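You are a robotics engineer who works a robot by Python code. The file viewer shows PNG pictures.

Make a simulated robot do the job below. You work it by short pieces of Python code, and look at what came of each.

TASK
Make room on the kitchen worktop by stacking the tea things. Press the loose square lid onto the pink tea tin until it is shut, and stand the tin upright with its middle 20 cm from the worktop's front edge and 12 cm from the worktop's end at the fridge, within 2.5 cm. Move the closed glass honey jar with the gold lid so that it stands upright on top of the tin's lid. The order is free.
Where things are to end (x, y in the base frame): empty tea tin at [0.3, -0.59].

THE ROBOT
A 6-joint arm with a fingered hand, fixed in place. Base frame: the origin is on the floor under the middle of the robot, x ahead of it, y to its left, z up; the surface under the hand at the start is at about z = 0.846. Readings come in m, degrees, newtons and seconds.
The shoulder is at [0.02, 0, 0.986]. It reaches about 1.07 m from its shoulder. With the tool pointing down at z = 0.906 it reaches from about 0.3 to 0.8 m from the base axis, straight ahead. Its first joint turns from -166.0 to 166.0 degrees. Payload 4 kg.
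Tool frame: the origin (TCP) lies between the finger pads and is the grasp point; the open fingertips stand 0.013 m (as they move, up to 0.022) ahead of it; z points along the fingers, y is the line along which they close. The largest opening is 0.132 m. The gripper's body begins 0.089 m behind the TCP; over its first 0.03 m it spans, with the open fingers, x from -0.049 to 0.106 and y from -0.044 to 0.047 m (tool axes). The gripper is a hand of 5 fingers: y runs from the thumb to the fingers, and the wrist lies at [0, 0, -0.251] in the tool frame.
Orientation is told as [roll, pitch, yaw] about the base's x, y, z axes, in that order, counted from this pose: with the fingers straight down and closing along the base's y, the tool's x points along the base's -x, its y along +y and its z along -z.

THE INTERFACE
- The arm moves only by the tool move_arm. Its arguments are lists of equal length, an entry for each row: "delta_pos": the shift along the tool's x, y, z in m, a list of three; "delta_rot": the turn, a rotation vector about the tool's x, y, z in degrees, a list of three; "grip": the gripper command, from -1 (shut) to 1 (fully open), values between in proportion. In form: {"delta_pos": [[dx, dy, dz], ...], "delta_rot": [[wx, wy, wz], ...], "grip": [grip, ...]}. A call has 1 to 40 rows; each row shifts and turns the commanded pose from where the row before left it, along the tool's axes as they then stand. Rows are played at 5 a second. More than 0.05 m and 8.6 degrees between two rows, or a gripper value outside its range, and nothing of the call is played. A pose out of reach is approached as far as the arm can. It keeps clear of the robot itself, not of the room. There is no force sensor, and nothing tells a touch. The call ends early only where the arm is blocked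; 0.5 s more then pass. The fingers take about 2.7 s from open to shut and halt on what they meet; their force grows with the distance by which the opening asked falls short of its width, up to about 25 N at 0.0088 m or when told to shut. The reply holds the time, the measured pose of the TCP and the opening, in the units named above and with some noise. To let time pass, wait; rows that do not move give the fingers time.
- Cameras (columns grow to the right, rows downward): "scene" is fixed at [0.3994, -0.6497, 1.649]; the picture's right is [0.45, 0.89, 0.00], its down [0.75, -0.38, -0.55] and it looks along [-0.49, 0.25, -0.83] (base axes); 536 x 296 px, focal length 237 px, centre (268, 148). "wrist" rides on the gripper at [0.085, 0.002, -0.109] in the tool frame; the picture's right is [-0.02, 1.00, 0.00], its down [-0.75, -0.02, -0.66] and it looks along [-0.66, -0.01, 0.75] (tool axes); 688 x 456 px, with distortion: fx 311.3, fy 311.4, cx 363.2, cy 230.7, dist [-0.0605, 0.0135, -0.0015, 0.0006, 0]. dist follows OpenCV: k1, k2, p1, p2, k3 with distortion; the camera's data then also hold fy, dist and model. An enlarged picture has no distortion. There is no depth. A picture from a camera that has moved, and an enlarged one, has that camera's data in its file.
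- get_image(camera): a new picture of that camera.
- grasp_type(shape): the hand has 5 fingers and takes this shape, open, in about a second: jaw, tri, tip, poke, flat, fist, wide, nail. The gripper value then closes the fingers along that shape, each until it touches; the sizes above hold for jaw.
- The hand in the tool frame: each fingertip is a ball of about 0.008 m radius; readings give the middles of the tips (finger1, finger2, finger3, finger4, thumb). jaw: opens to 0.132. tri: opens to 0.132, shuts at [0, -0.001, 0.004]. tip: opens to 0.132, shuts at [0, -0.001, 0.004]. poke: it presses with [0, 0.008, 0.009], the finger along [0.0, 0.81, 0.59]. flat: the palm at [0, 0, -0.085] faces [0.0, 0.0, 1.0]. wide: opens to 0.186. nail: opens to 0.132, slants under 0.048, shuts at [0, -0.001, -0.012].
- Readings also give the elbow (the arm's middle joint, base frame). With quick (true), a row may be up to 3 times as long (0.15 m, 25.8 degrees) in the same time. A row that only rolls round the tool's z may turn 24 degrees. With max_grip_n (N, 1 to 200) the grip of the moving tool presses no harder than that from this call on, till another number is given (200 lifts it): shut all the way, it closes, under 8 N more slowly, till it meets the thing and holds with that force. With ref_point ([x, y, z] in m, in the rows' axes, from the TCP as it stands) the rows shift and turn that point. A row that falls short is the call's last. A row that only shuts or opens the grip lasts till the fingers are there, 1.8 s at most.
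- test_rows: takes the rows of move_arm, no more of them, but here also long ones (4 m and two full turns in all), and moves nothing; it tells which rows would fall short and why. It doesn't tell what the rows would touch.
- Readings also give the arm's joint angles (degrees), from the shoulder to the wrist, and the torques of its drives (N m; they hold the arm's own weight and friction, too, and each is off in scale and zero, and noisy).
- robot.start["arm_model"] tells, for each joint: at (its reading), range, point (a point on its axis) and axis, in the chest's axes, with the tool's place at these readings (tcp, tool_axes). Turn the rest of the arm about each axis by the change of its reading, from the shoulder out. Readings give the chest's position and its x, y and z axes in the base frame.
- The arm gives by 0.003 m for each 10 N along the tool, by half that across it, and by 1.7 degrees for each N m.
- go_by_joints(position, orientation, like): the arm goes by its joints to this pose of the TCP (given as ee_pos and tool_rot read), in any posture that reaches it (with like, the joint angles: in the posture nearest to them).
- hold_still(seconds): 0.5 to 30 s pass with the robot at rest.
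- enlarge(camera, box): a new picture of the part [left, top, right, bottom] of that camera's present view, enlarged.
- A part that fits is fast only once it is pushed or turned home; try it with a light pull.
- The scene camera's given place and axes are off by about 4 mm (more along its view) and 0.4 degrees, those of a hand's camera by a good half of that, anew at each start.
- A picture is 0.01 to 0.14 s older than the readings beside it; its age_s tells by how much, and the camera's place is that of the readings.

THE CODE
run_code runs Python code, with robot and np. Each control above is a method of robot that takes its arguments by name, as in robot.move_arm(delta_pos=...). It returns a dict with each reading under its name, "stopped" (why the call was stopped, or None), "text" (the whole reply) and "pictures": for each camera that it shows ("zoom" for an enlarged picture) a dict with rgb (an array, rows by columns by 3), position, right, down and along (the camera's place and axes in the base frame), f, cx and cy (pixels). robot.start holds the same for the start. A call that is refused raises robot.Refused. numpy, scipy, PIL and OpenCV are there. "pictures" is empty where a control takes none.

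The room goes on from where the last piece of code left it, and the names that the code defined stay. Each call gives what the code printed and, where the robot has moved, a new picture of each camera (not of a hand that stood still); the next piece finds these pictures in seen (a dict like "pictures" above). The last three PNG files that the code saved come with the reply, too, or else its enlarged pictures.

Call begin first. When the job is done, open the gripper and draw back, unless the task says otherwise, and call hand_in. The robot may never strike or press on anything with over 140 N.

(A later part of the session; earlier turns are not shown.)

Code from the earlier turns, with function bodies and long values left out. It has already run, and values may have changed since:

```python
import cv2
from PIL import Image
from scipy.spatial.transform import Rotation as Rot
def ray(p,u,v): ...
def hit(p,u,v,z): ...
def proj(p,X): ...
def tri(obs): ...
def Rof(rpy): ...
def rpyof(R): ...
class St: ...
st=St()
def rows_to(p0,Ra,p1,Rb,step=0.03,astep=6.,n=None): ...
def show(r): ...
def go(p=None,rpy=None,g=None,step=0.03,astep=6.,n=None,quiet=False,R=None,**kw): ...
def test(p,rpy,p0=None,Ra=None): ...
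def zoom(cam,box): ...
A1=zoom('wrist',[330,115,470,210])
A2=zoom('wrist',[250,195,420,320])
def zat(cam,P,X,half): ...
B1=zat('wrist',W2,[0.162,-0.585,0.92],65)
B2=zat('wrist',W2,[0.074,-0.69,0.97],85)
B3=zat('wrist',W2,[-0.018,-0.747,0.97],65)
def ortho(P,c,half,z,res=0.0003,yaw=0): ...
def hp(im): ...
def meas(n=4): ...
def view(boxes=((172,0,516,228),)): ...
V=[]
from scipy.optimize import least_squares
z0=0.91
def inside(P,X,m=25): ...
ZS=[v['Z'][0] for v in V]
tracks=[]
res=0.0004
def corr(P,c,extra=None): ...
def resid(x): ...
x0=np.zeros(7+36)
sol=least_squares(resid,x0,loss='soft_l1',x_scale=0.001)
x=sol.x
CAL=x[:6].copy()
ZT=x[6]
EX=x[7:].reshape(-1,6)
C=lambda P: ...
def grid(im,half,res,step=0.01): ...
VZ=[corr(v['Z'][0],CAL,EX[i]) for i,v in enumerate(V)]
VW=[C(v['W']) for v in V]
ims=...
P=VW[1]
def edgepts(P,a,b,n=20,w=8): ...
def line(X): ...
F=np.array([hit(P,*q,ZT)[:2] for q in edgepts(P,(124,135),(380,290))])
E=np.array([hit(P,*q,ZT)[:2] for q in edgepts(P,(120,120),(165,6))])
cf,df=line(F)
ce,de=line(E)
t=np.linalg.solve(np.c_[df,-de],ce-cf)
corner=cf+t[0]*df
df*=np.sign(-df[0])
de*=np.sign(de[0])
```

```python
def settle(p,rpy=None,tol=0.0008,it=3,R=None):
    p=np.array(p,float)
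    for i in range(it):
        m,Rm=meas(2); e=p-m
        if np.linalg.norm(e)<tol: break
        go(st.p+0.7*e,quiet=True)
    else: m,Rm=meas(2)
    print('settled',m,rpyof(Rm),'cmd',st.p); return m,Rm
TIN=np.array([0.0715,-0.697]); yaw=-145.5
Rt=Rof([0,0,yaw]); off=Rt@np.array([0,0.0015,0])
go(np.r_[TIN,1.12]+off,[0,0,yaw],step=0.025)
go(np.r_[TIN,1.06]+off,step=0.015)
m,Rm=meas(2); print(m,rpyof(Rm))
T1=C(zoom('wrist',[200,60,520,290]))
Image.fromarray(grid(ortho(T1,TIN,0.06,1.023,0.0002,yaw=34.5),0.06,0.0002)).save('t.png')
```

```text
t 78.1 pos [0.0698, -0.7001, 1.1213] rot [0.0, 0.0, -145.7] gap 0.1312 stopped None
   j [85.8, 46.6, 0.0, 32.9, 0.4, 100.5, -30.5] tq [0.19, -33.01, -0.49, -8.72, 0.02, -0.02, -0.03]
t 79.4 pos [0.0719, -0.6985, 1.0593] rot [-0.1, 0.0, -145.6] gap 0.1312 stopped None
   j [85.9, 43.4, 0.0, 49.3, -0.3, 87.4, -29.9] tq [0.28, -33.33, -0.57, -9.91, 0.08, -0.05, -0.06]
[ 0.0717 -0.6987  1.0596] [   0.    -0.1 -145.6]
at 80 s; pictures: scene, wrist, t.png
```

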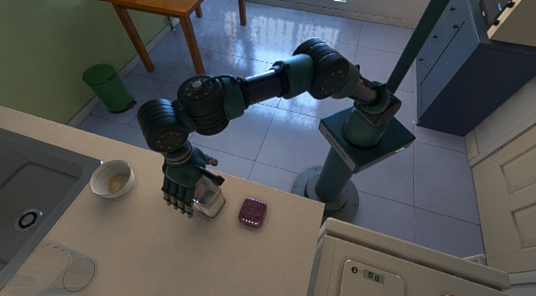

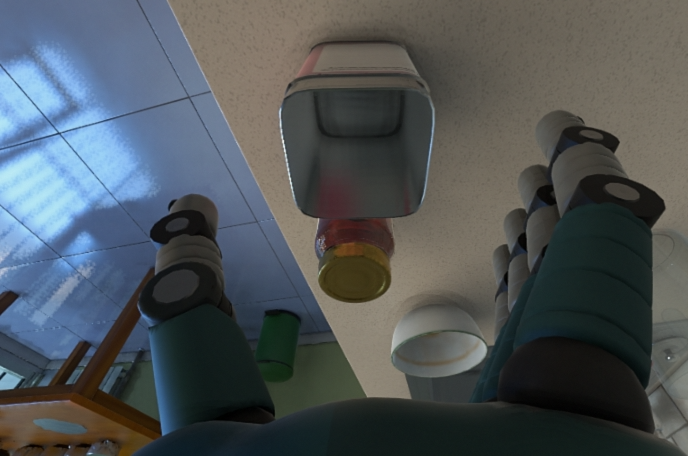

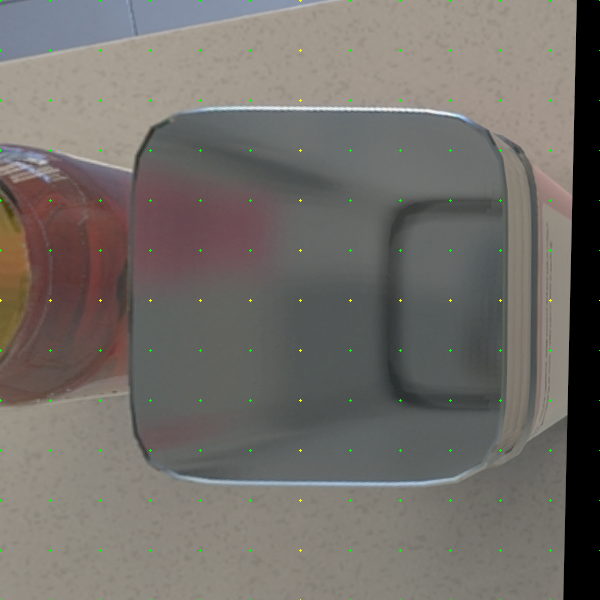

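```python
def rsq(cx,cy,z,yaw,w,rc=0.013,n=9,flat=True):
    pts=[];nrm=[]
    for k in range(4):
        a=np.radians(yaw)+k*np.pi/2; e=np.array([np.cos(a),np.sin(a)]); t=np.array([-e[1],e[0]])
        for q in np.linspace(-(w/2-rc),w/2-rc,n):
            pts.append(np.r_[np.array([cx,cy])+e*w/2+t*q,z]); nrm.append(np.r_[e,0])
        if not flat:
            for b in np.radians([15,30,45,60,75]):
                d=e*np.cos(b)+t*np.sin(b); pts.append(np.r_[np.array([cx,cy])+(e+t)*(w/2-rc)+d*rc,z]); nrm.append(np.r_[d,0])
    return np.array(pts),np.array(nrm)
T2=C(zoom('wrist',[200,60,520,290]))
ims=[]
for z in (1.022,1.028):
    ims.append(np.hstack([grid(ortho(P,TIN,0.05,z,0.00025,yaw=34.5),0.05,0.00025) for P in [T2,C(B2),C(A2),VW[4]]]))
Image.fromarray(np.vstack(ims)).save('t.png')
print(T1['position'],T2['position'],T1['along'],T2['along'])
```

```text
[ 0.1424 -0.6519  1.1706] [ 0.1424 -0.6519  1.1706] [-0.5458 -0.3639 -0.7548] [-0.5458 -0.3639 -0.7548]
at 80 s; pictures: t.png
```

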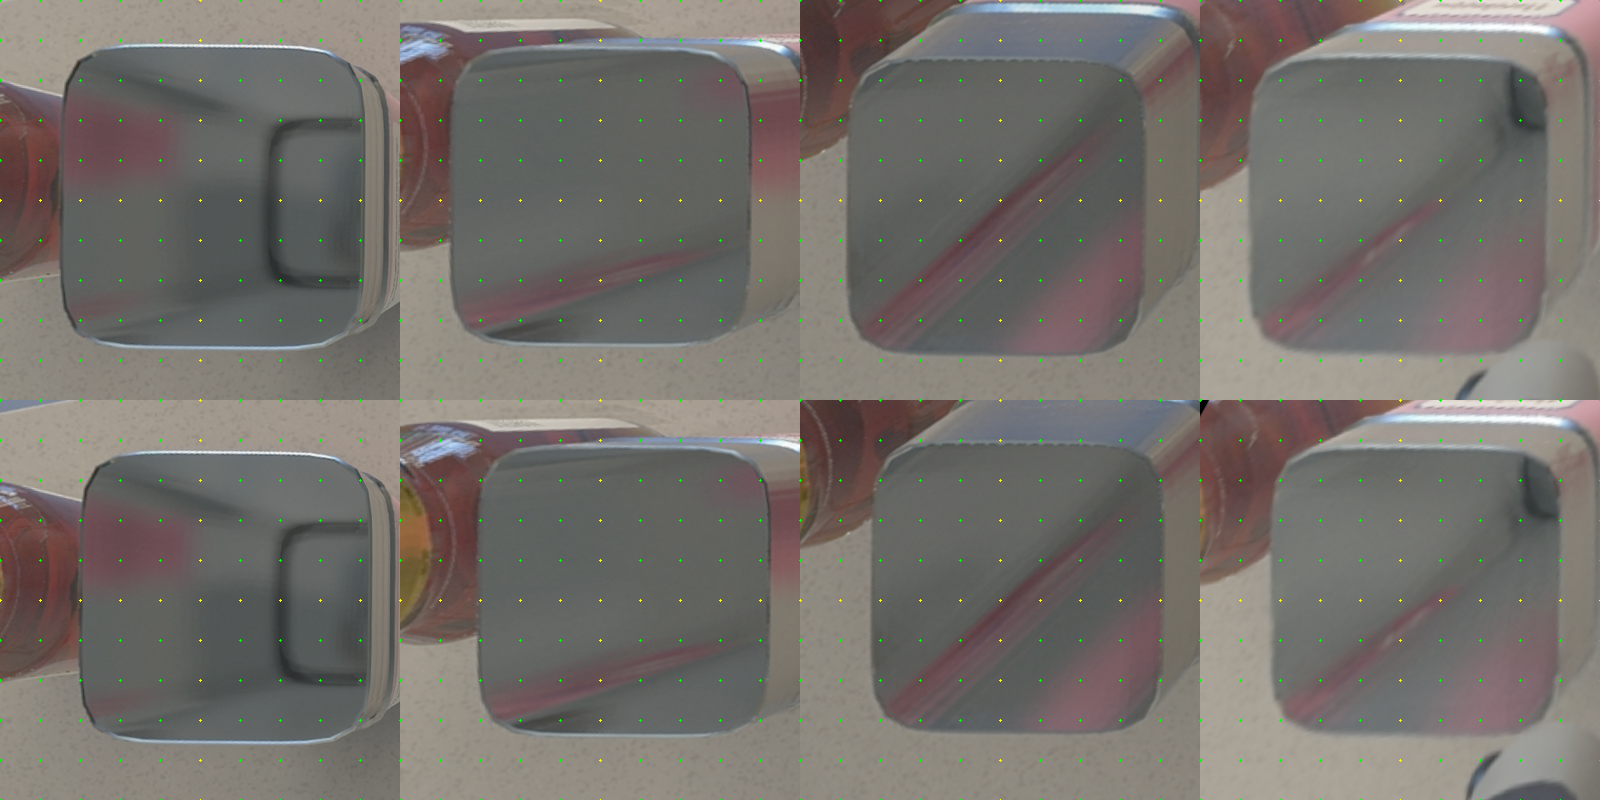

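```python
TIN=np.array([0.0745,-0.6935])
go(np.r_[TIN,1.05]+off,g=0.7,step=0.01)
go(np.r_[TIN,0.992]+off,step=0.01)
m,Rm=settle(np.r_[TIN,0.992]+off)
```

```text
t 81.3 pos [0.0757, -0.6957, 1.0502] rot [0.0, -0.1, -145.6] gap 0.1166 stopped None
   j [85.6, 42.7, 0.0, 52.3, -0.3, 85.0, -29.6] tq [-0.2, -32.99, -0.48, -9.46, -0.1, -0.04, 0.05]
t 82.9 pos [0.0762, -0.6956, 0.9918] rot [-0.1, 0.0, -145.6] gap 0.1118 stopped None
   j [85.4, 43.4, 0.0, 60.4, -0.1, 76.3, -29.7] tq [0.23, -33.9, -0.29, -9.74, -0.1, -0.03, 0.02]
settled [ 0.0756 -0.6958  0.9923] [   0.     -0.05 -145.6 ] cmd [ 0.0756 -0.6943  0.9928]
at 88 s; pictures: scene, wrist
```

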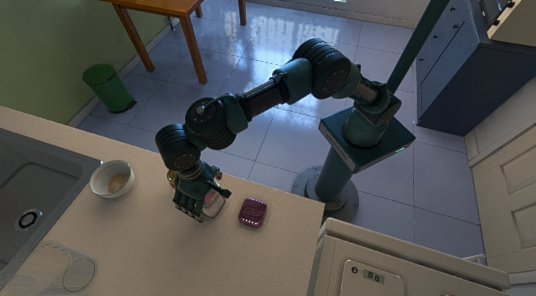

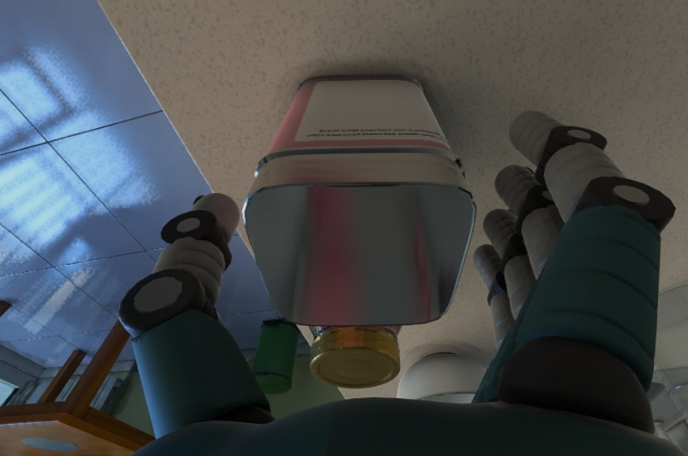

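```python
T3=C(robot.get_image(camera='wrist')['pictures']['wrist'])
go(g=0.3,max_grip_n=12)
r=go(g=-1); r=robot.hold_still(seconds=1); show(r); print(r['fingertips'])
T4=C(robot.get_image(camera='wrist')['pictures']['wrist'])
Image.fromarray(np.hstack([grid(ortho(P,TIN,0.05,1.026,0.00025,yaw=34.5),0.05,0.00025) for P in [T2,T3,T4]])).save('t.png')
```

```text
t 89.9 pos [0.0756, -0.6958, 0.9923] rot [0.0, -0.1, -145.6] gap 0.0866 stopped None
   j [85.5, 43.1, 0.0, 60.7, -0.1, 76.2, -29.7] tq [-0.23, -32.9, -0.28, -9.41, -0.03, -0.03, 0.0]
t 91.5 pos [0.0756, -0.6957, 0.9923] rot [0.0, 0.0, -145.6] gap 0.0682 stopped None
   j [85.5, 43.1, 0.0, 60.7, -0.2, 76.3, -29.7] tq [-0.1, -33.45, -0.47, -9.29, -0.12, -0.24, 0.01]
t 92.5 pos [0.0756, -0.6957, 0.9922] rot [0.0, 0.0, -145.6] gap 0.0667 stopped None
   j [85.5, 43.1, 0.0, 60.8, -0.2, 76.2, -29.6] tq [-0.19, -32.62, -0.44, -10.11, -0.09, -0.03, -0.01]
[[0.0353, 0.0369, 0.0053], [0.0119, 0.0405, 0.0051], [-0.0123, 0.0408, 0.0053], [-0.035, 0.0357, 0.0046], [-0.0002, -0.0464, 0.0028]]
at 92 s; pictures: scene, wrist, t.png
```

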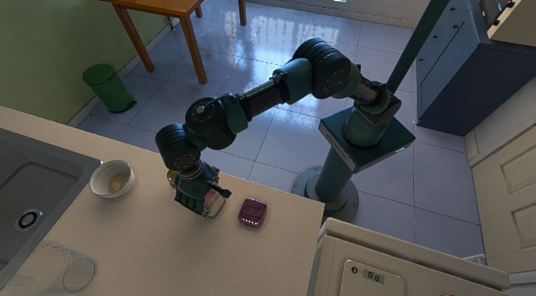

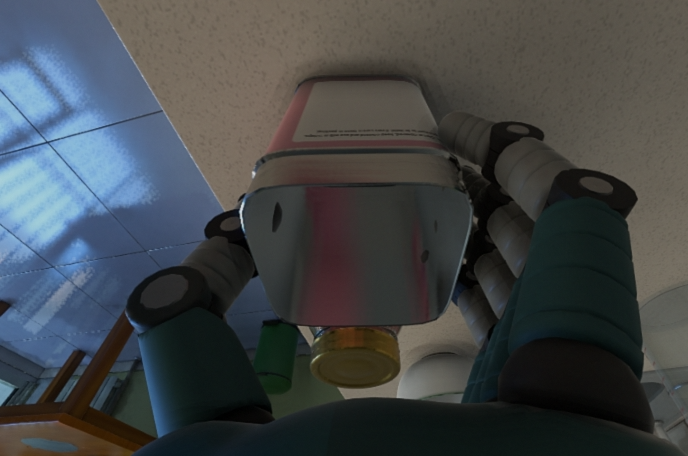

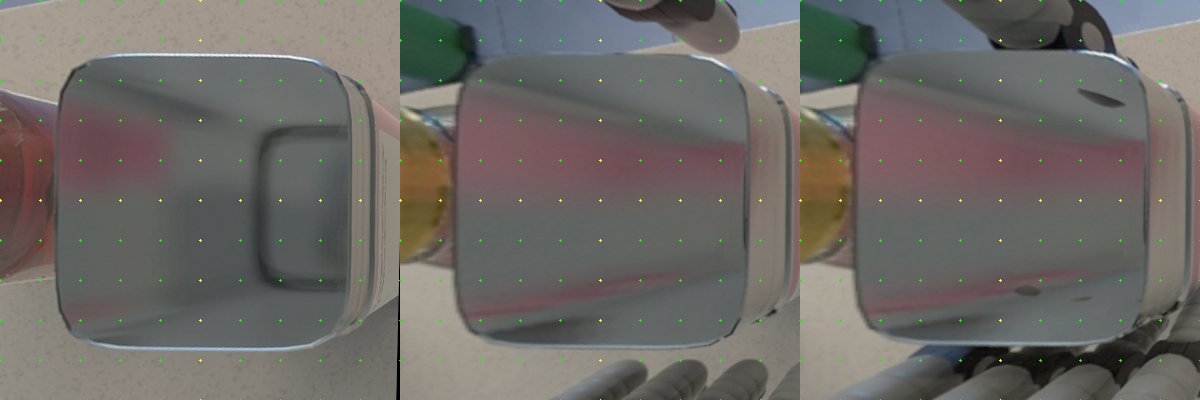

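```python
pg=st.p.copy(); mg=np.array(r['ee_pos'])
go(pg+[0,0,0.06],step=0.01)
TG=np.array([0.298,-0.5905]); yaw=-134.7; Rt=Rof([0,0,yaw]); off=Rt@np.array([0,0.0025,0])
r=go(np.r_[TG,1.052]+off,[0,0,yaw],step=0.02)
print(r['fingertips'])
```

```text
t 94.0 pos [0.0735, -0.6943, 1.0505] rot [0.0, -0.1, -145.6] gap 0.0667 stopped None
   j [85.6, 42.6, 0.0, 52.2, -0.4, 85.2, -29.5] tq [-0.64, -34.16, -0.35, -10.64, 0.11, 0.01, -0.07]
t 97.1 pos [0.2989, -0.5933, 1.0504] rot [0.1, 0.0, -134.9] gap 0.0479 stopped None
   j [64.7, 35.6, 0.0, 65.8, 0.5, 78.5, -20.3] tq [0.06, -30.66, -0.41, -9.39, -0.02, 0.11, 0.01]
[[0.0351, 0.0302, 0.0049], [0.0124, 0.0337, 0.0047], [-0.0125, 0.0334, 0.0034], [-0.0347, 0.03, 0.0059], [0.0004, -0.0344, 0.003]]
at 97 s; pictures: scene, wrist
```

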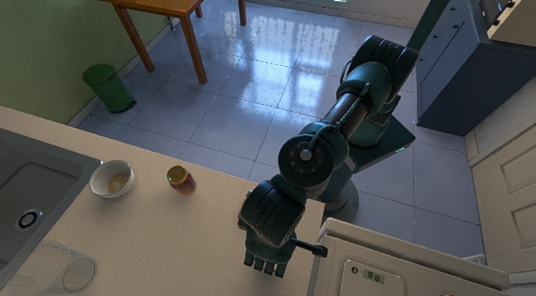

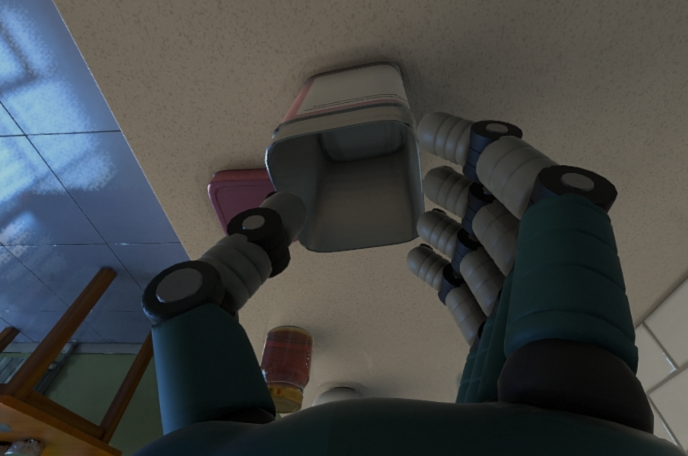

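```python
Wslip=seen['wrist']
r=go(g=1.0); r=robot.hold_still(seconds=1.5); show(r)
go(st.p+[0,0,0.03],step=0.01)
m,Rm=meas(2)
T5=C(zoom('wrist',[180,10,520,240]))
Image.fromarray(grid(ortho(T5,TG,0.075,1.026,0.00025,yaw=45),0.075,0.00025)).save('t.png')
```

```text
t 101.3 pos [0.2985, -0.5931, 1.0508] rot [0.1, 0.0, -134.9] gap 0.131 stopped None
   j [64.8, 35.5, 0.0, 65.8, 0.3, 78.6, -20.1] tq [-0.15, -30.13, -0.42, -9.68, 0.05, 0.01, -0.03]
t 102.8 pos [0.2985, -0.5931, 1.0508] rot [0.1, 0.0, -134.9] gap 0.1311 stopped None
   j [64.8, 35.5, 0.0, 65.8, 0.3, 78.6, -20.1] tq [-0.07, -30.02, -0.43, -9.58, 0.03, 0.02, 0.0]
t 103.8 pos [0.3011, -0.5931, 1.0808] rot [0.1, 0.0, -134.9] gap 0.1311 stopped None
   j [64.6, 35.3, 0.0, 61.4, 0.4, 83.1, -20.1] tq [0.12, -30.29, -0.41, -9.78, 0.07, 0.06, -0.05]
at 105 s; pictures: scene, wrist, t.png
```

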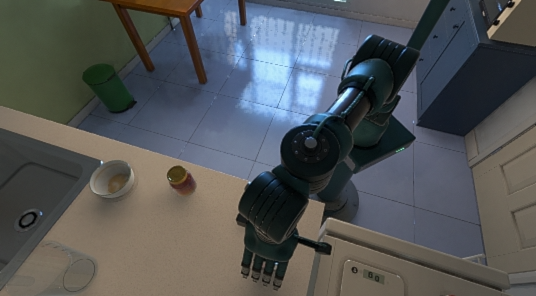

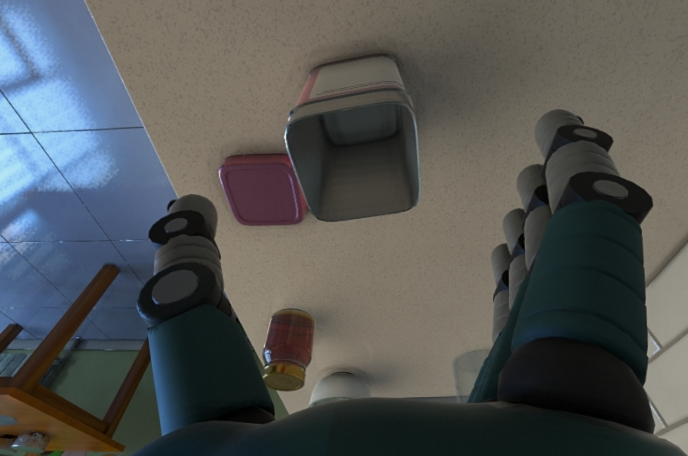

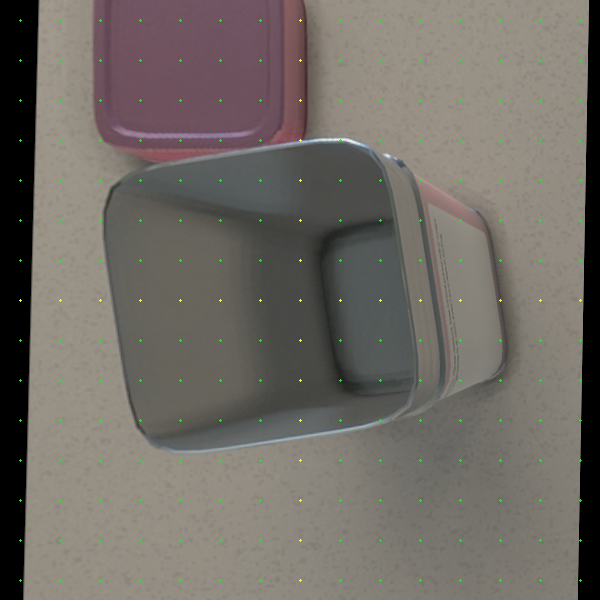

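```python
def edge_find(P,X,N,w=0.004,sig=1.0):
    # along normal N in world, find strongest colour edge; returns pixel coords and strength
    g=cv2.GaussianBlur(P['rgb'].astype(np.float32),(0,0),sig); out=[];sc=[]
    ss=np.linspace(-w,w,81)
    for x,n in zip(X,N):
        q=proj(P,x+ss[:,None]*n).astype(np.float32)
        v=cv2.remap(g,q[None,:,0].copy(),q[None,:,1].copy(),cv2.INTER_LINEAR)[0]
        d=np.linalg.norm(v[4:]-v[:-4],axis=1); k=np.argmax(d); out.append(q[k+2]); sc.append(d[k])
    return np.array(out),np.array(sc)
TIN=np.array([0.290,-0.5966]); yaw=-125; Rt=Rof([0,0,yaw]); off=Rt@np.array([0,0.002,0])
go(np.r_[TIN,1.06]+off,[0,0,yaw],g=0.7,step=0.01)
m,Rm=meas(2); T6=C(zoom('wrist',[200,60,520,290]))
Image.fromarray(np.hstack([grid(ortho(P,TIN,0.05,1.026,0.00025,yaw=55),0.05,0.00025) for P in [T5,T6]])).save('t.png')
```

```text
t 105.9 pos [0.2913, -0.5982, 1.0572] rot [0.0, 0.0, -125.0] gap 0.1155 stopped None
   j [65.6, 35.6, 0.0, 64.2, -0.1, 80.2, -30.6] tq [-0.31, -30.06, -0.49, -9.77, 0.11, 0.06, -0.06]
at 107 s; pictures: scene, wrist, t.png
```

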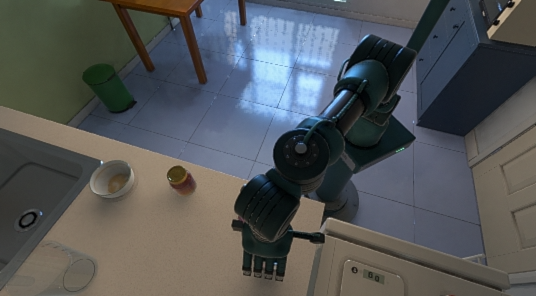

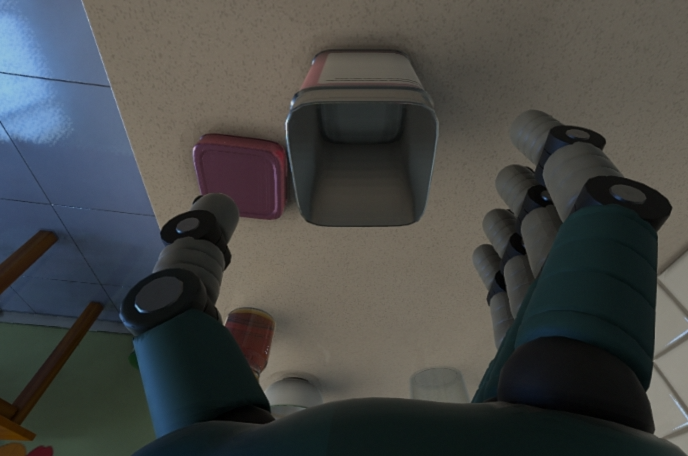

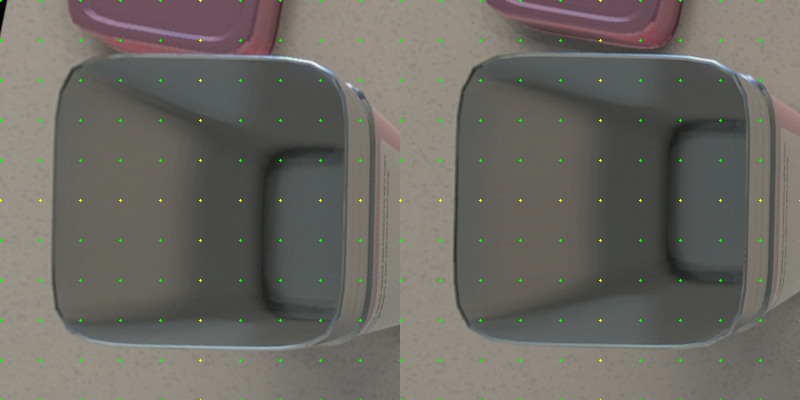

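```python
def wimg(): return C(robot.get_image(camera='wrist')['pictures']['wrist'])
go(np.r_[TIN,0.992]+off,step=0.01)
go(g=0.3,max_grip_n=12,quiet=True)
r=go(g=-1); r=robot.hold_still(seconds=1); show(r); print(r['fingertips'])
I=[wimg()]
r=go(st.p+[0,0,0.012],step=0.004); I.append(wimg()); print(r['fingertips'])
for k in range(2):
    r=robot.hold_still(seconds=2); show(r); print(r['fingertips']); I.append(wimg())
def crop(P,box=(190,40,540,360)):
    im=np.clip(255*(P['rgb']/255.)**0.7,0,255).astype(np.uint8)[box[1]:box[3],box[0]:box[2]].copy()
    for y in range(0,im.shape[0],40): im[y,::4]=(0,255,0)
    return im
Image.fromarray(np.hstack([crop(P) for P in I])).save('t.png')
```

```text
t 108.8 pos [0.2925, -0.598, 0.9893] rot [0.1, 0.0, -125.0] gap 0.1137 stopped None
   j [65.5, 37.2, 0.0, 72.5, 0.0, 70.3, -30.5] tq [-0.19, -30.66, -0.68, -9.27, -0.08, -0.03, -0.01]
t 112.1 pos [0.2924, -0.5978, 0.989] rot [0.0, 0.0, -125.0] gap 0.0688 stopped None
   j [65.5, 37.2, 0.0, 72.6, 0.0, 70.2, -30.5] tq [0.07, -31.0, -0.49, -9.37, -0.04, -0.16, -0.03]
t 113.1 pos [0.2924, -0.5978, 0.9889] rot [0.1, 0.0, -125.0] gap 0.0671 stopped None
   j [65.5, 37.1, 0.0, 72.6, -0.1, 70.1, -30.4] tq [-0.32, -30.11, -0.52, -9.92, -0.04, -0.06, -0.01]
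[[0.0349, 0.0356, 0.0045], [0.0115, 0.0409, 0.0053], [-0.0112, 0.0405, 0.0049], [-0.0351, 0.0357, 0.0047], [0.0, -0.046, 0.0031]]
t 114.1 pos [0.2926, -0.5985, 1.0016] rot [0.1, 0.0, -125.0] gap 0.0671 stopped None
   j [65.5, 36.7, 0.0, 71.3, 0.0, 71.9, -30.5] tq [-0.57, -32.27, -0.59, -10.22, 0.12, -0.01, -0.05]
[[0.0349, 0.0356, 0.0045], [0.0119, 0.0412, 0.0054], [-0.0122, 0.041, 0.0045], [-0.0351, 0.0357, 0.0047], [0.0, -0.046, 0.0031]]
t 116.1 pos [0.2926, -0.5985, 1.0015] rot [0.1, 0.0, -125.0] gap 0.0671 stopped None
   j [65.5, 36.8, 0.0, 71.3, 0.0, 71.9, -30.5] tq [-0.16, -31.92, -0.52, -10.3, -0.02, 0.03, -0.01]
[[0.0349, 0.0356, 0.0045], [0.0119, 0.0412, 0.0054], [-0.0122, 0.041, 0.0045], [-0.0351, 0.0357, 0.0047], [0.0, -0.046, 0.0031]]
t 118.1 pos [0.2926, -0.5985, 1.0015] rot [0.1, 0.0, -125.0] gap 0.0671 stopped None
   j [65.5, 36.8, 0.0, 71.3, 0.0, 71.9, -30.5] tq [-0.11, -32.2, -0.67, -10.25, 0.0, -0.01, -0.02]
[[0.0349, 0.0356, 0.0045], [0.0119, 0.0412, 0.0054], [-0.0122, 0.041, 0.0045], [-0.0351, 0.0357, 0.0047], [0.0, -0.046, 0.0031]]
at 118 s; pictures: scene, wrist, t.png
```

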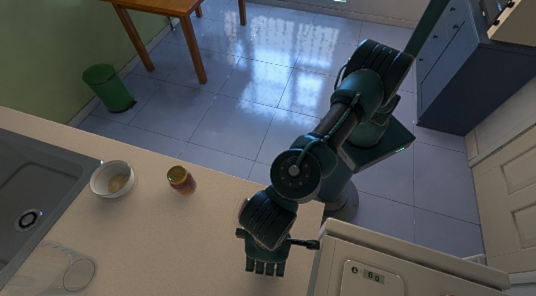

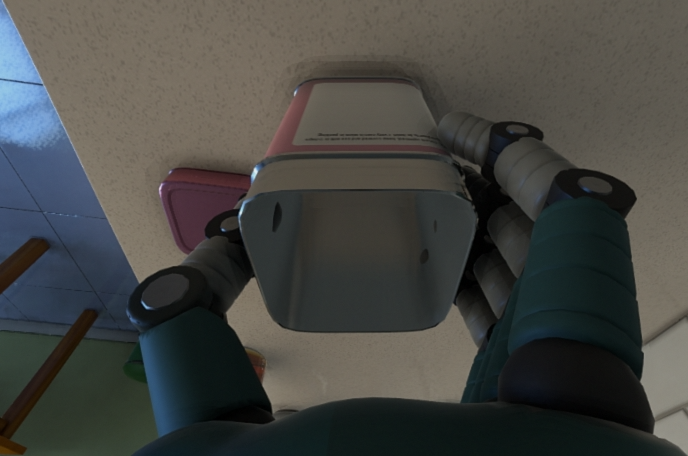

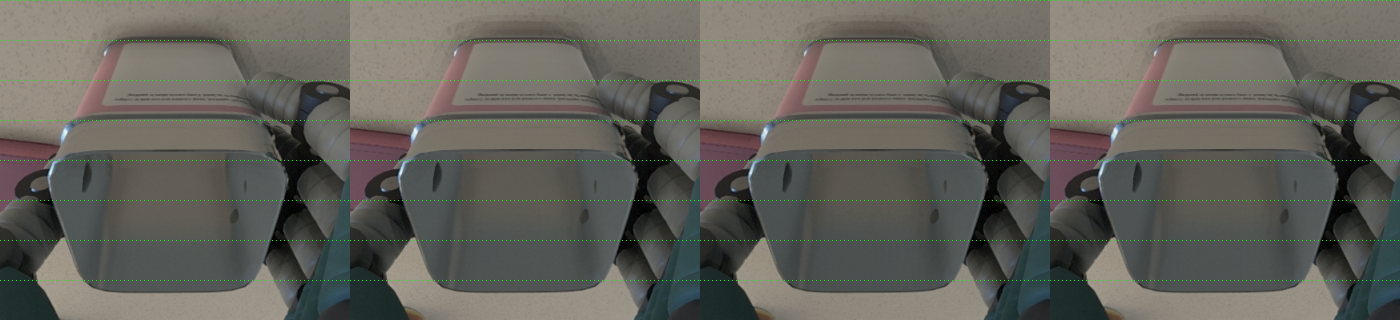

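```python
I=[wimg()]
yaw=-134.7; Rt=Rof([0,0,yaw]); off=Rt@np.array([0,0.0025,0]); zc=st.p[2]
r=go(np.r_[TG,zc]+off,[0,0,yaw],step=0.004,astep=2); I.append(wimg())
r=go(np.r_[TG+[-0.04,-0.04],zc]+off,step=0.019); I.append(wimg())
r=go(np.r_[TG,zc]+off,step=0.019); I.append(wimg()); print(r['fingertips'])
Image.fromarray(np.hstack([crop(P) for P in I])).save('t.png')
```

```text
t 119.6 pos [0.299, -0.5908, 1.0035] rot [0.2, 0.0, -134.9] gap 0.0671 stopped None
   j [64.6, 36.4, 0.0, 71.8, 0.0, 71.7, -19.9] tq [0.6, -32.42, -0.48, -10.12, -0.04, -0.06, -0.08]
t 120.7 pos [0.2567, -0.6312, 1.0016] rot [0.0, 0.1, -134.6] gap 0.0671 stopped None
   j [69.5, 39.4, 0.0, 66.2, -0.3, 74.3, -24.5] tq [-0.84, -33.53, -0.56, -10.15, 0.03, -0.09, -0.04]
t 121.7 pos [0.2987, -0.5895, 1.0001] rot [0.1, -0.1, -134.7] gap 0.0671 stopped None
   j [64.7, 36.1, 0.0, 72.7, 0.2, 71.1, -20.1] tq [0.26, -30.92, -0.33, -10.65, -0.03, 0.08, 0.0]
[[0.0349, 0.0356, 0.0045], [0.0119, 0.0412, 0.0054], [-0.0121, 0.0403, 0.0048], [-0.0351, 0.0357, 0.0047], [0.0, -0.046, 0.0031]]
at 122 s; pictures: scene, wrist, t.png
```

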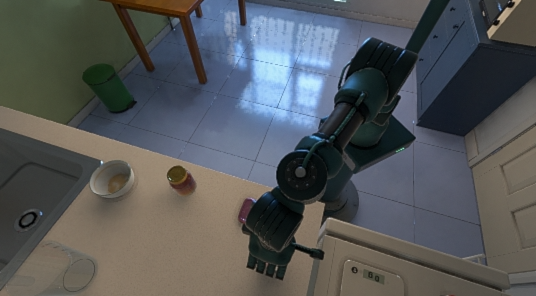

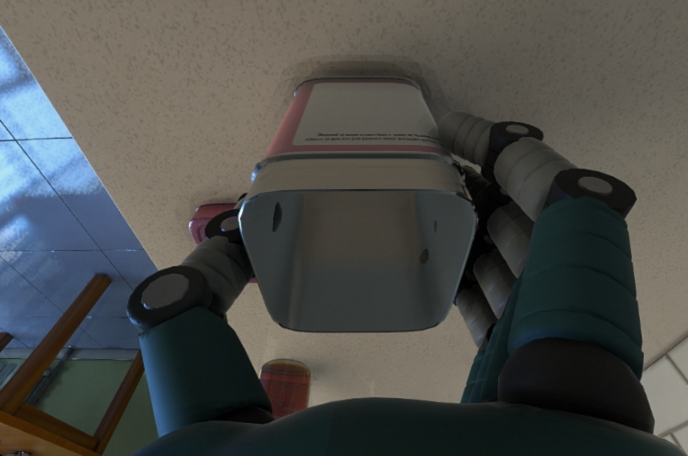

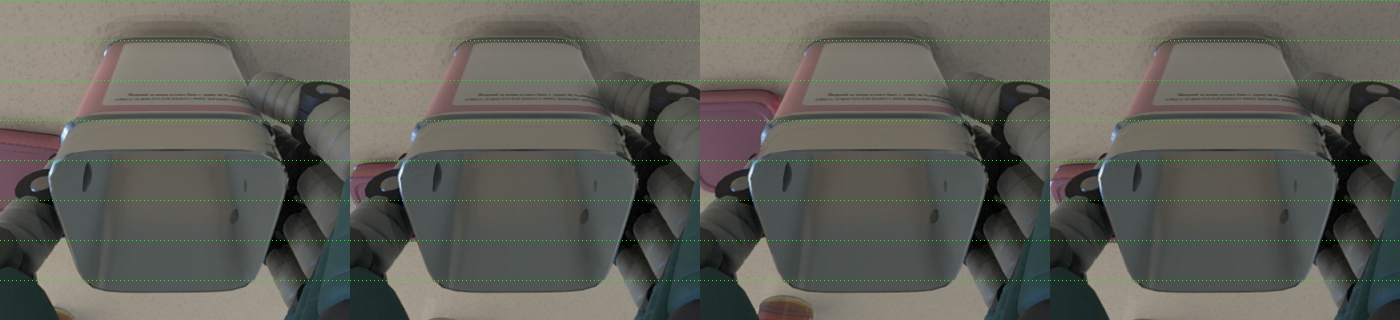

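```python
go(np.r_[TG,0.994]+off,step=0.003)
m,Rm=meas(1); print(m)
go(st.p+[0,0,0.9883-m[2]],step=0.0015)
m,Rm=meas(2); print(m); show(st.last)
go(g=0.3,quiet=True); go(g=0.7); robot.hold_still(seconds=0.5)
go(np.r_[TG,1.06]+off,step=0.01)
m,Rm=meas(2); T7=C(zoom('wrist',[200,60,520,290]))
go(np.r_[TG+[0.05,0.05],1.06]+off,step=0.01)
m,Rm=meas(2); T8=C(zoom('wrist',[220,140,500,340]))
Image.fromarray(np.hstack([grid(ortho(P,TG,0.05,1.026,0.0002,yaw=45.3),0.05,0.0002) for P in [T7,T8]])).save('t.png')
```

```text
t 122.8 pos [0.2991, -0.5923, 0.9929] rot [0.1, 0.0, -134.7] gap 0.0671 stopped None
   j [64.8, 36.6, 0.0, 73.0, 0.0, 70.3, -20.0] tq [-0.35, -31.66, -0.42, -10.34, -0.01, -0.05, -0.05]
[ 0.2992 -0.5924  0.993 ]
t 124.3 pos [0.3001, -0.5907, 0.9898] rot [0.1, 0.0, -134.7] gap 0.0671 stopped None
   j [64.7, 36.9, 0.0, 73.2, 0.0, 69.9, -19.9] tq [-0.12, -30.07, -0.8, -8.93, -0.12, -0.26, 0.03]
[ 0.3001 -0.5906  0.9898]
t 125.3 pos [0.3001, -0.5906, 0.9898] rot [0.1, 0.0, -134.7] gap 0.0671 stopped None
   j [64.7, 36.8, 0.0, 73.2, -0.1, 69.8, -19.9] tq [-0.42, -29.56, -0.44, -9.28, -0.02, -0.1, -0.02]
t 128.0 pos [0.2991, -0.5918, 0.9876] rot [0.1, 0.0, -134.7] gap 0.1125 stopped None
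   j [64.7, 36.9, 0.0, 73.2, 0.0, 69.8, -20.0] tq [-0.37, -30.4, -0.41, -9.43, 0.03, -0.01, -0.03]
t 130.6 pos [0.2991, -0.593, 1.0601] rot [0.1, 0.0, -134.7] gap 0.113 stopped None
   j [64.8, 35.3, 0.0, 64.7, 0.0, 79.9, -20.0] tq [-0.61, -29.47, -0.37, -9.82, 0.1, 0.0, -0.09]
t 133.6 pos [0.349, -0.5406, 1.0596] rot [0.1, -0.1, -134.7] gap 0.113 stopped None
   j [58.7, 32.0, 0.0, 70.8, 0.2, 77.1, -14.2] tq [0.19, -28.61, -0.49, -9.68, -0.03, 0.04, 0.04]
at 135 s; pictures: scene, wrist, t.png
```

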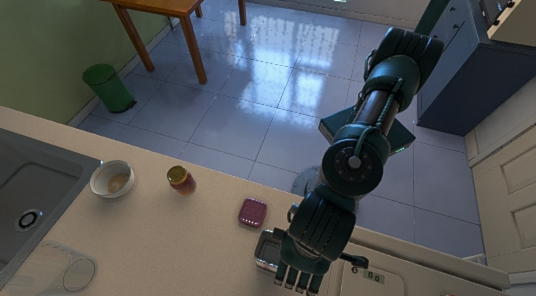

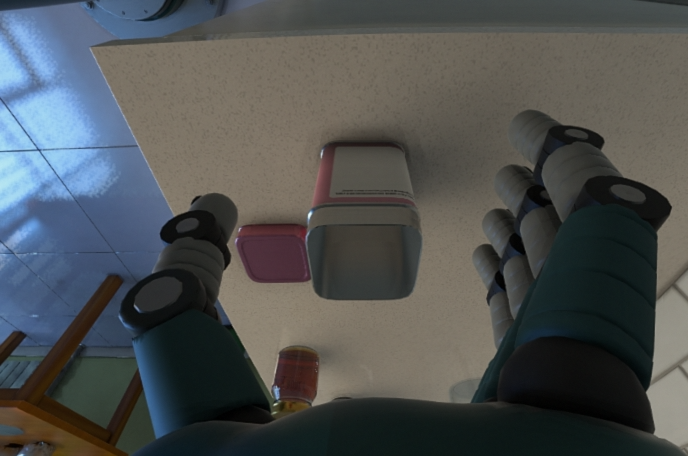

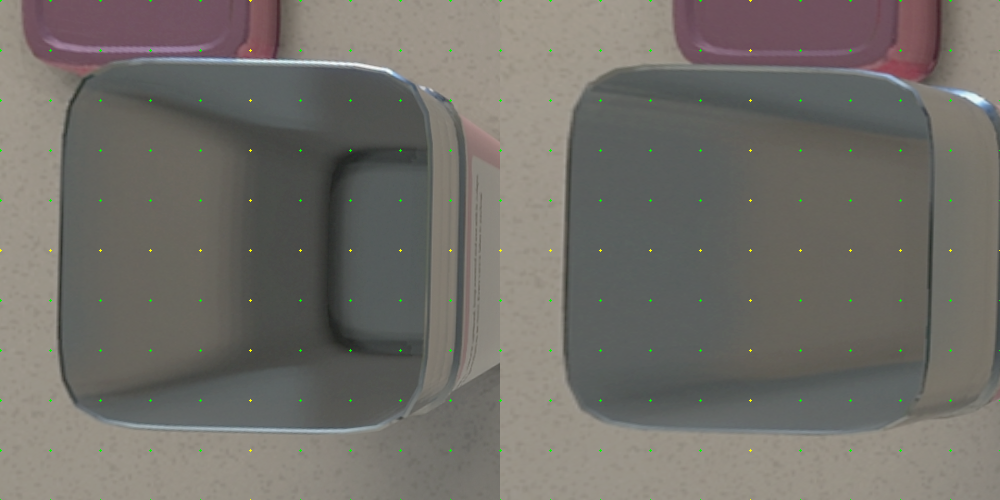

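```python
def rot2(yaw): a=np.radians(yaw); return np.array([[np.cos(a),-np.sin(a)],[np.sin(a),np.cos(a)]])
TIN=TG+rot2(45.3)@[-0.0006,0.0003]; TYAW=44.1
LID=np.array([0.1615,-0.5868]); yaw=-134.7; off=Rof([0,0,yaw])@np.array([0,0.002,0])
go(st.p+[0,0,0.03],step=0.015,quiet=True)
go(np.r_[LID,1.09]+off,step=0.025)
go(np.r_[LID,0.98]+off,g=0.6,step=0.015)
m,Rm=meas(2); print(m); L1=C(zoom('wrist',[220,20,500,210]))
Image.fromarray(np.hstack([grid(ortho(P,LID,0.05,0.928,0.0002,yaw=45.3),0.05,0.0002) for P in [L1,C(B1),VZ[0]]])).save('t.png')
```

```text
t 137.5 pos [0.1628, -0.5882, 1.0894] rot [0.1, 0.0, -134.7] gap 0.113 stopped None
   j [76.5, 27.7, 0.0, 73.4, -0.5, 78.8, -31.3] tq [-0.33, -26.13, -0.5, -9.79, 0.02, 0.03, -0.05]
t 139.7 pos [0.1629, -0.5893, 0.9774] rot [0.0, 0.0, -134.7] gap 0.1061 stopped None
   j [76.4, 30.9, 0.0, 86.1, 0.0, 63.0, -31.6] tq [-0.09, -27.4, -0.5, -9.06, -0.1, -0.11, 0.0]
[ 0.1628 -0.5895  0.9772]
at 141 s; pictures: scene, wrist, t.png
```

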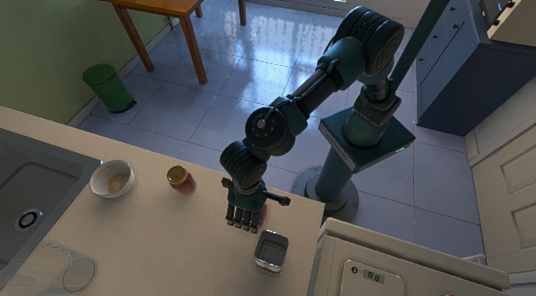

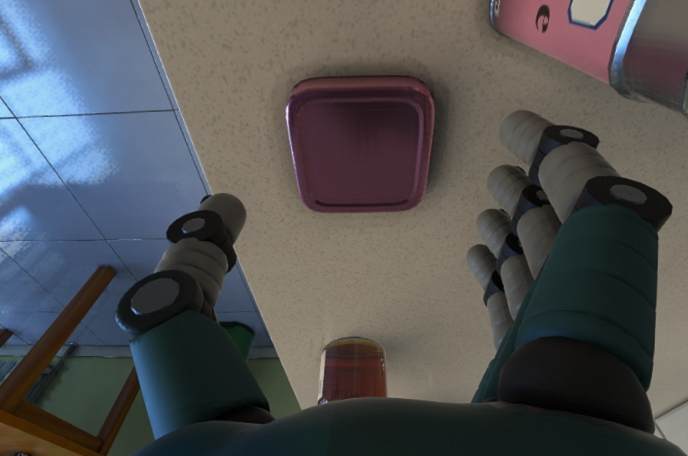

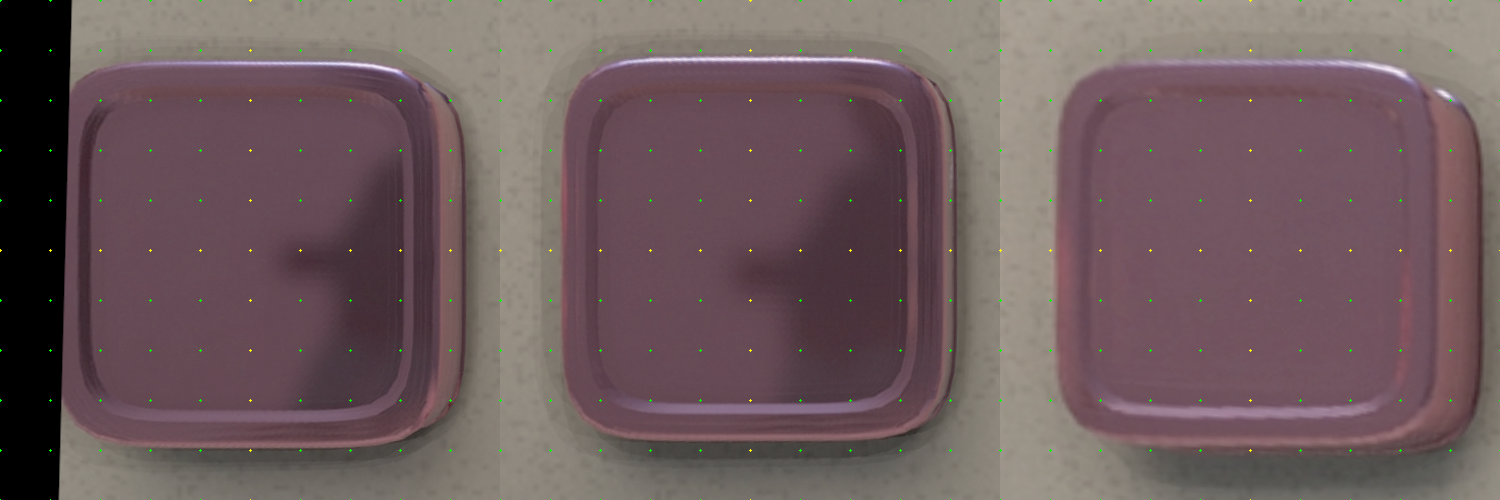

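```python
go(np.r_[LID,0.938]+off,g=0.5,step=0.008)
m,Rm=meas(1)
for z in [0.934,0.931,0.928,0.926,0.924]:
    r=go(np.r_[LID,z]+off,quiet=True); r=robot.hold_still(seconds=0.5)
    print(z,r['ee_pos'],r['tool_rot'],r['joint torques'][1:6],[f[2] for f in r['fingertips']])
    if r['ee_pos'][2]<0.9255: break
```

```text
t 142.3 pos [0.1614, -0.587, 0.9367] rot [0.1, 0.0, -134.7] gap 0.0989 stopped None
   j [76.4, 32.9, 0.0, 89.4, 0.0, 57.6, -31.7] tq [-0.03, -27.64, -0.37, -8.39, -0.05, -0.06, -0.03]
0.934 [0.1615, -0.5871, 0.9328] [0.1, 0.0, -134.7] [-28.42, -0.42, -8.74, -0.01, -0.01] [0.0046, 0.0051, 0.0047, 0.0052, 0.0034]
0.931 [0.1629, -0.5869, 0.9282] [0.1, 0.0, -134.7] [-28.53, -0.41, -8.6, -0.03, -0.04] [0.0046, 0.0051, 0.0047, 0.0052, 0.0034]
0.928 [0.1619, -0.587, 0.9275] [0.1, 0.0, -134.7] [-28.66, -0.43, -8.52, -0.01, 0.02] [0.0046, 0.0051, 0.0047, 0.0052, 0.0034]
0.926 [0.1623, -0.5874, 0.9247] [0.1, 0.0, -134.7] [-28.74, -0.31, -8.47, -0.01, -0.01] [0.0046, 0.0051, 0.0047, 0.0052, 0.0034]
at 147 s; pictures: scene, wrist
```

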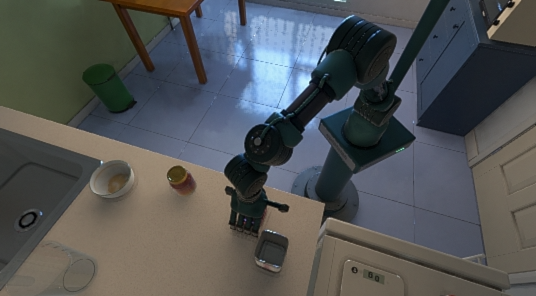

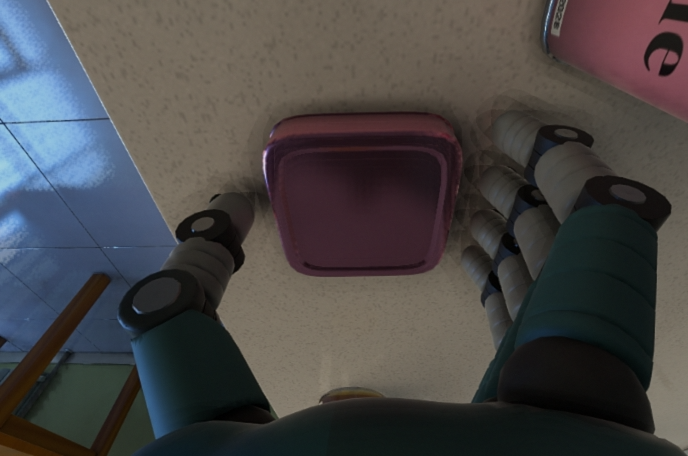

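```python
L2=C(zoom('wrist',[220,90,520,290])); pL2=meas(1)
go(g=0.3,max_grip_n=14,quiet=True)
r=go(g=-1); r=robot.hold_still(seconds=1); show(r); print(r['fingertips'])
pL3=meas(2); L3=C(zoom('wrist',[220,90,520,290]))
r=go(st.p+[0,0,0.014],step=0.004); print(r['fingertips'])
pL4=meas(2); L4=C(zoom('wrist',[220,90,520,290]))
print(pL3[0],pL4[0])
def br(P): return np.clip(255*(P['rgb']/255.)**0.65,0,255).astype(np.uint8)
def lines(im):
    im=im.copy()
    im[::50,::4]=(0,255,0); im[::4,::50]=(0,255,0); return im
Image.fromarray(np.vstack([np.hstack([lines(br(L2)),lines(br(L3))]),np.hstack([lines(br(L4)),cv2.absdiff(br(L3),br(L4))*3])])).save('t.png')
```

```text
t 149.8 pos [0.1623, -0.5874, 0.9249] rot [0.0, 0.0, -134.7] gap 0.0754 stopped None
   j [76.4, 33.6, 0.0, 90.3, 0.0, 56.1, -31.7] tq [-0.21, -28.06, -0.56, -8.51, 0.03, 0.01, -0.04]
t 150.8 pos [0.1623, -0.5874, 0.9247] rot [0.1, 0.0, -134.7] gap 0.073 stopped None
   j [76.4, 33.6, 0.0, 90.3, 0.0, 56.1, -31.6] tq [-0.33, -28.02, -0.34, -8.5, 0.03, 0.0, -0.02]
[[0.0347, 0.0414, 0.0052], [0.0124, 0.0447, 0.0051], [-0.0116, 0.0449, 0.0054], [-0.0352, 0.0414, 0.0054], [-0.0001, -0.0491, 0.0023]]
t 152.9 pos [0.1621, -0.5871, 0.9378] rot [0.0, 0.0, -134.7] gap 0.073 stopped None
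   j [76.4, 32.8, 0.0, 89.4, 0.0, 57.8, -31.6] tq [-0.11, -27.78, -0.51, -8.67, -0.06, 0.1, -0.01]
[[0.0347, 0.0414, 0.0052], [0.0124, 0.0447, 0.0051], [-0.0116, 0.0449, 0.0054], [-0.0352, 0.0414, 0.0054], [-0.0001, -0.0491, 0.0023]]
[ 0.1623 -0.5874  0.9247] [ 0.1622 -0.5873  0.9378]
at 154 s; pictures: scene, wrist, t.png
```

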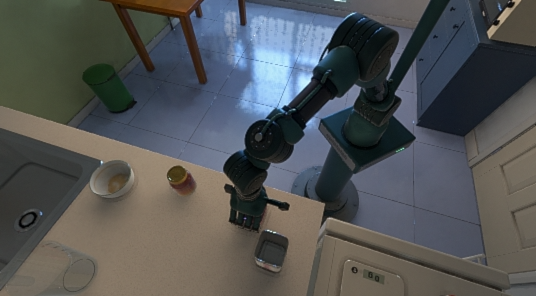

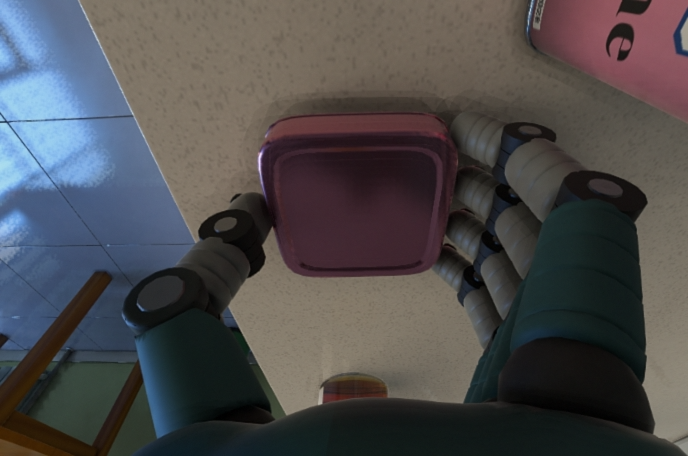

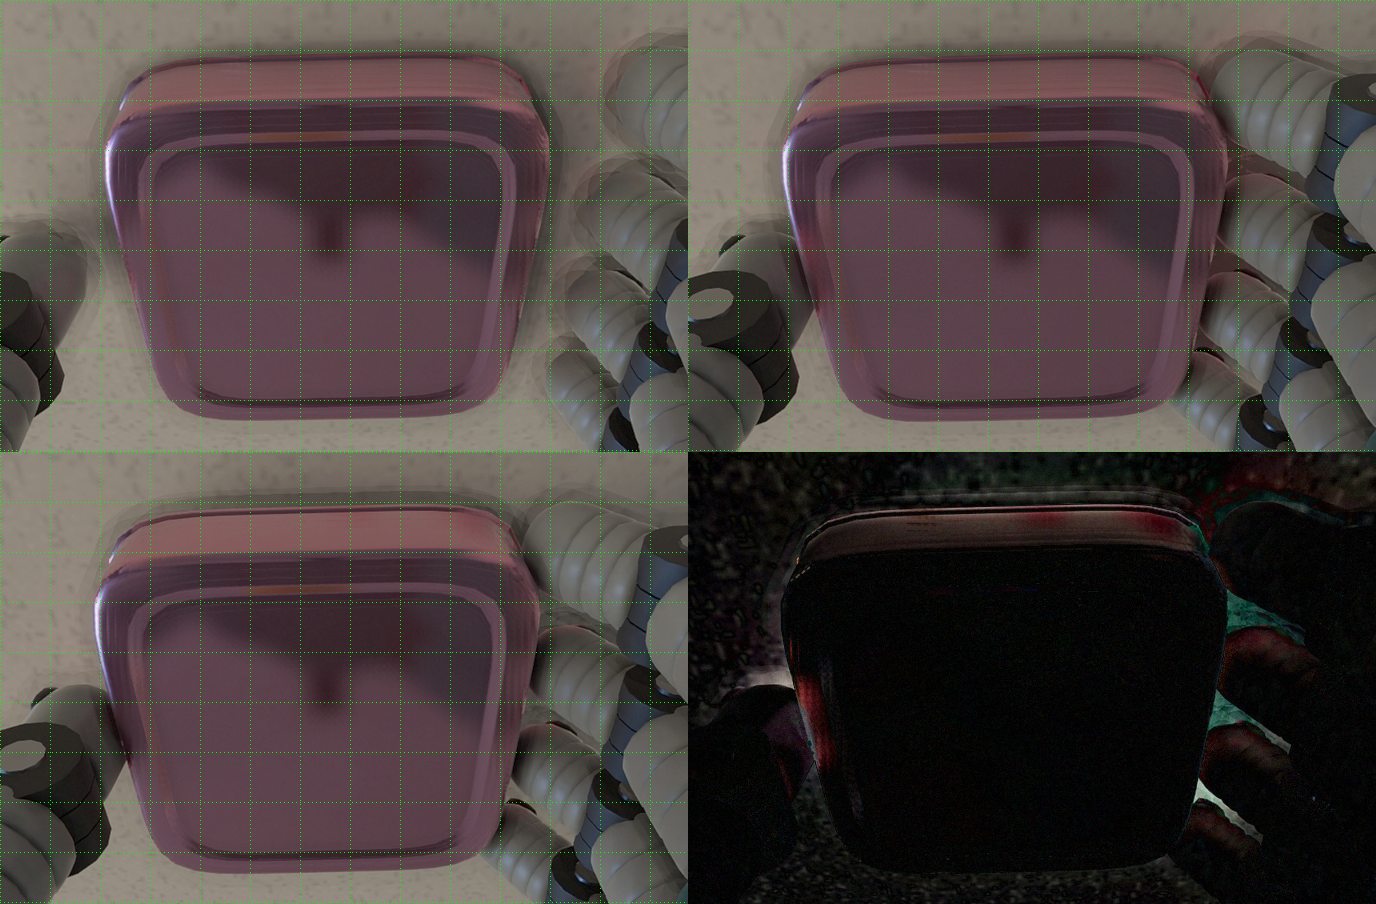

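```python
cp=np.mean([v['R'].T@(v['W']['position']-v['p']) for v in V],0)
cR=Rot.from_matrix(np.array([v['R'].T@np.array([v['W']['right'],v['W']['down'],v['W']['along']]).T for v in V])).mean().as_matrix()
print(cp)
def at(P,p,R):
    Q=dict(P); Q['position']=p+R@cp; Q['right'],Q['down'],Q['along']=(R@cR).T; return C(Q)
Q3=at(L3,*pL3); print(Q3['position']-L3['position'])
Image.fromarray(np.hstack([grid(ortho(Q3,pL3[0][:2],0.05,z,0.0002,yaw=45.3),0.05,0.0002) for z in (0.911,0.928)])).save('t.png')
go(np.r_[st.p[:2],1.065],step=0.012)
print(robot.hold_still(seconds=0.5)['finger_gap'])
yaw=TYAW-180; off=Rof([0,0,yaw])@np.array([0,0.002,0])
r=go(np.r_[TIN,1.065]+off,[0,0,yaw],step=0.012)
```

```text
[ 0.0844  0.0025 -0.1096]
[ 0.0007 -0.0013  0.0001]
t 156.5 pos [0.1621, -0.5882, 1.0633] rot [0.1, 0.0, -134.7] gap 0.073 stopped None
   j [76.5, 28.0, 0.0, 76.9, -0.1, 75.0, -31.7] tq [-0.62, -26.13, -0.65, -9.65, 0.13, 0.11, -0.08]
0.073
t 159.9 pos [0.2979, -0.5928, 1.0642] rot [-0.1, -0.1, -135.8] gap 0.073 stopped None
   j [64.7, 35.3, 0.0, 64.0, 0.8, 80.7, -19.7] tq [0.18, -30.61, -0.46, -9.33, -0.02, -0.08, -0.02]
at 160 s; pictures: scene, wrist, t.png
```

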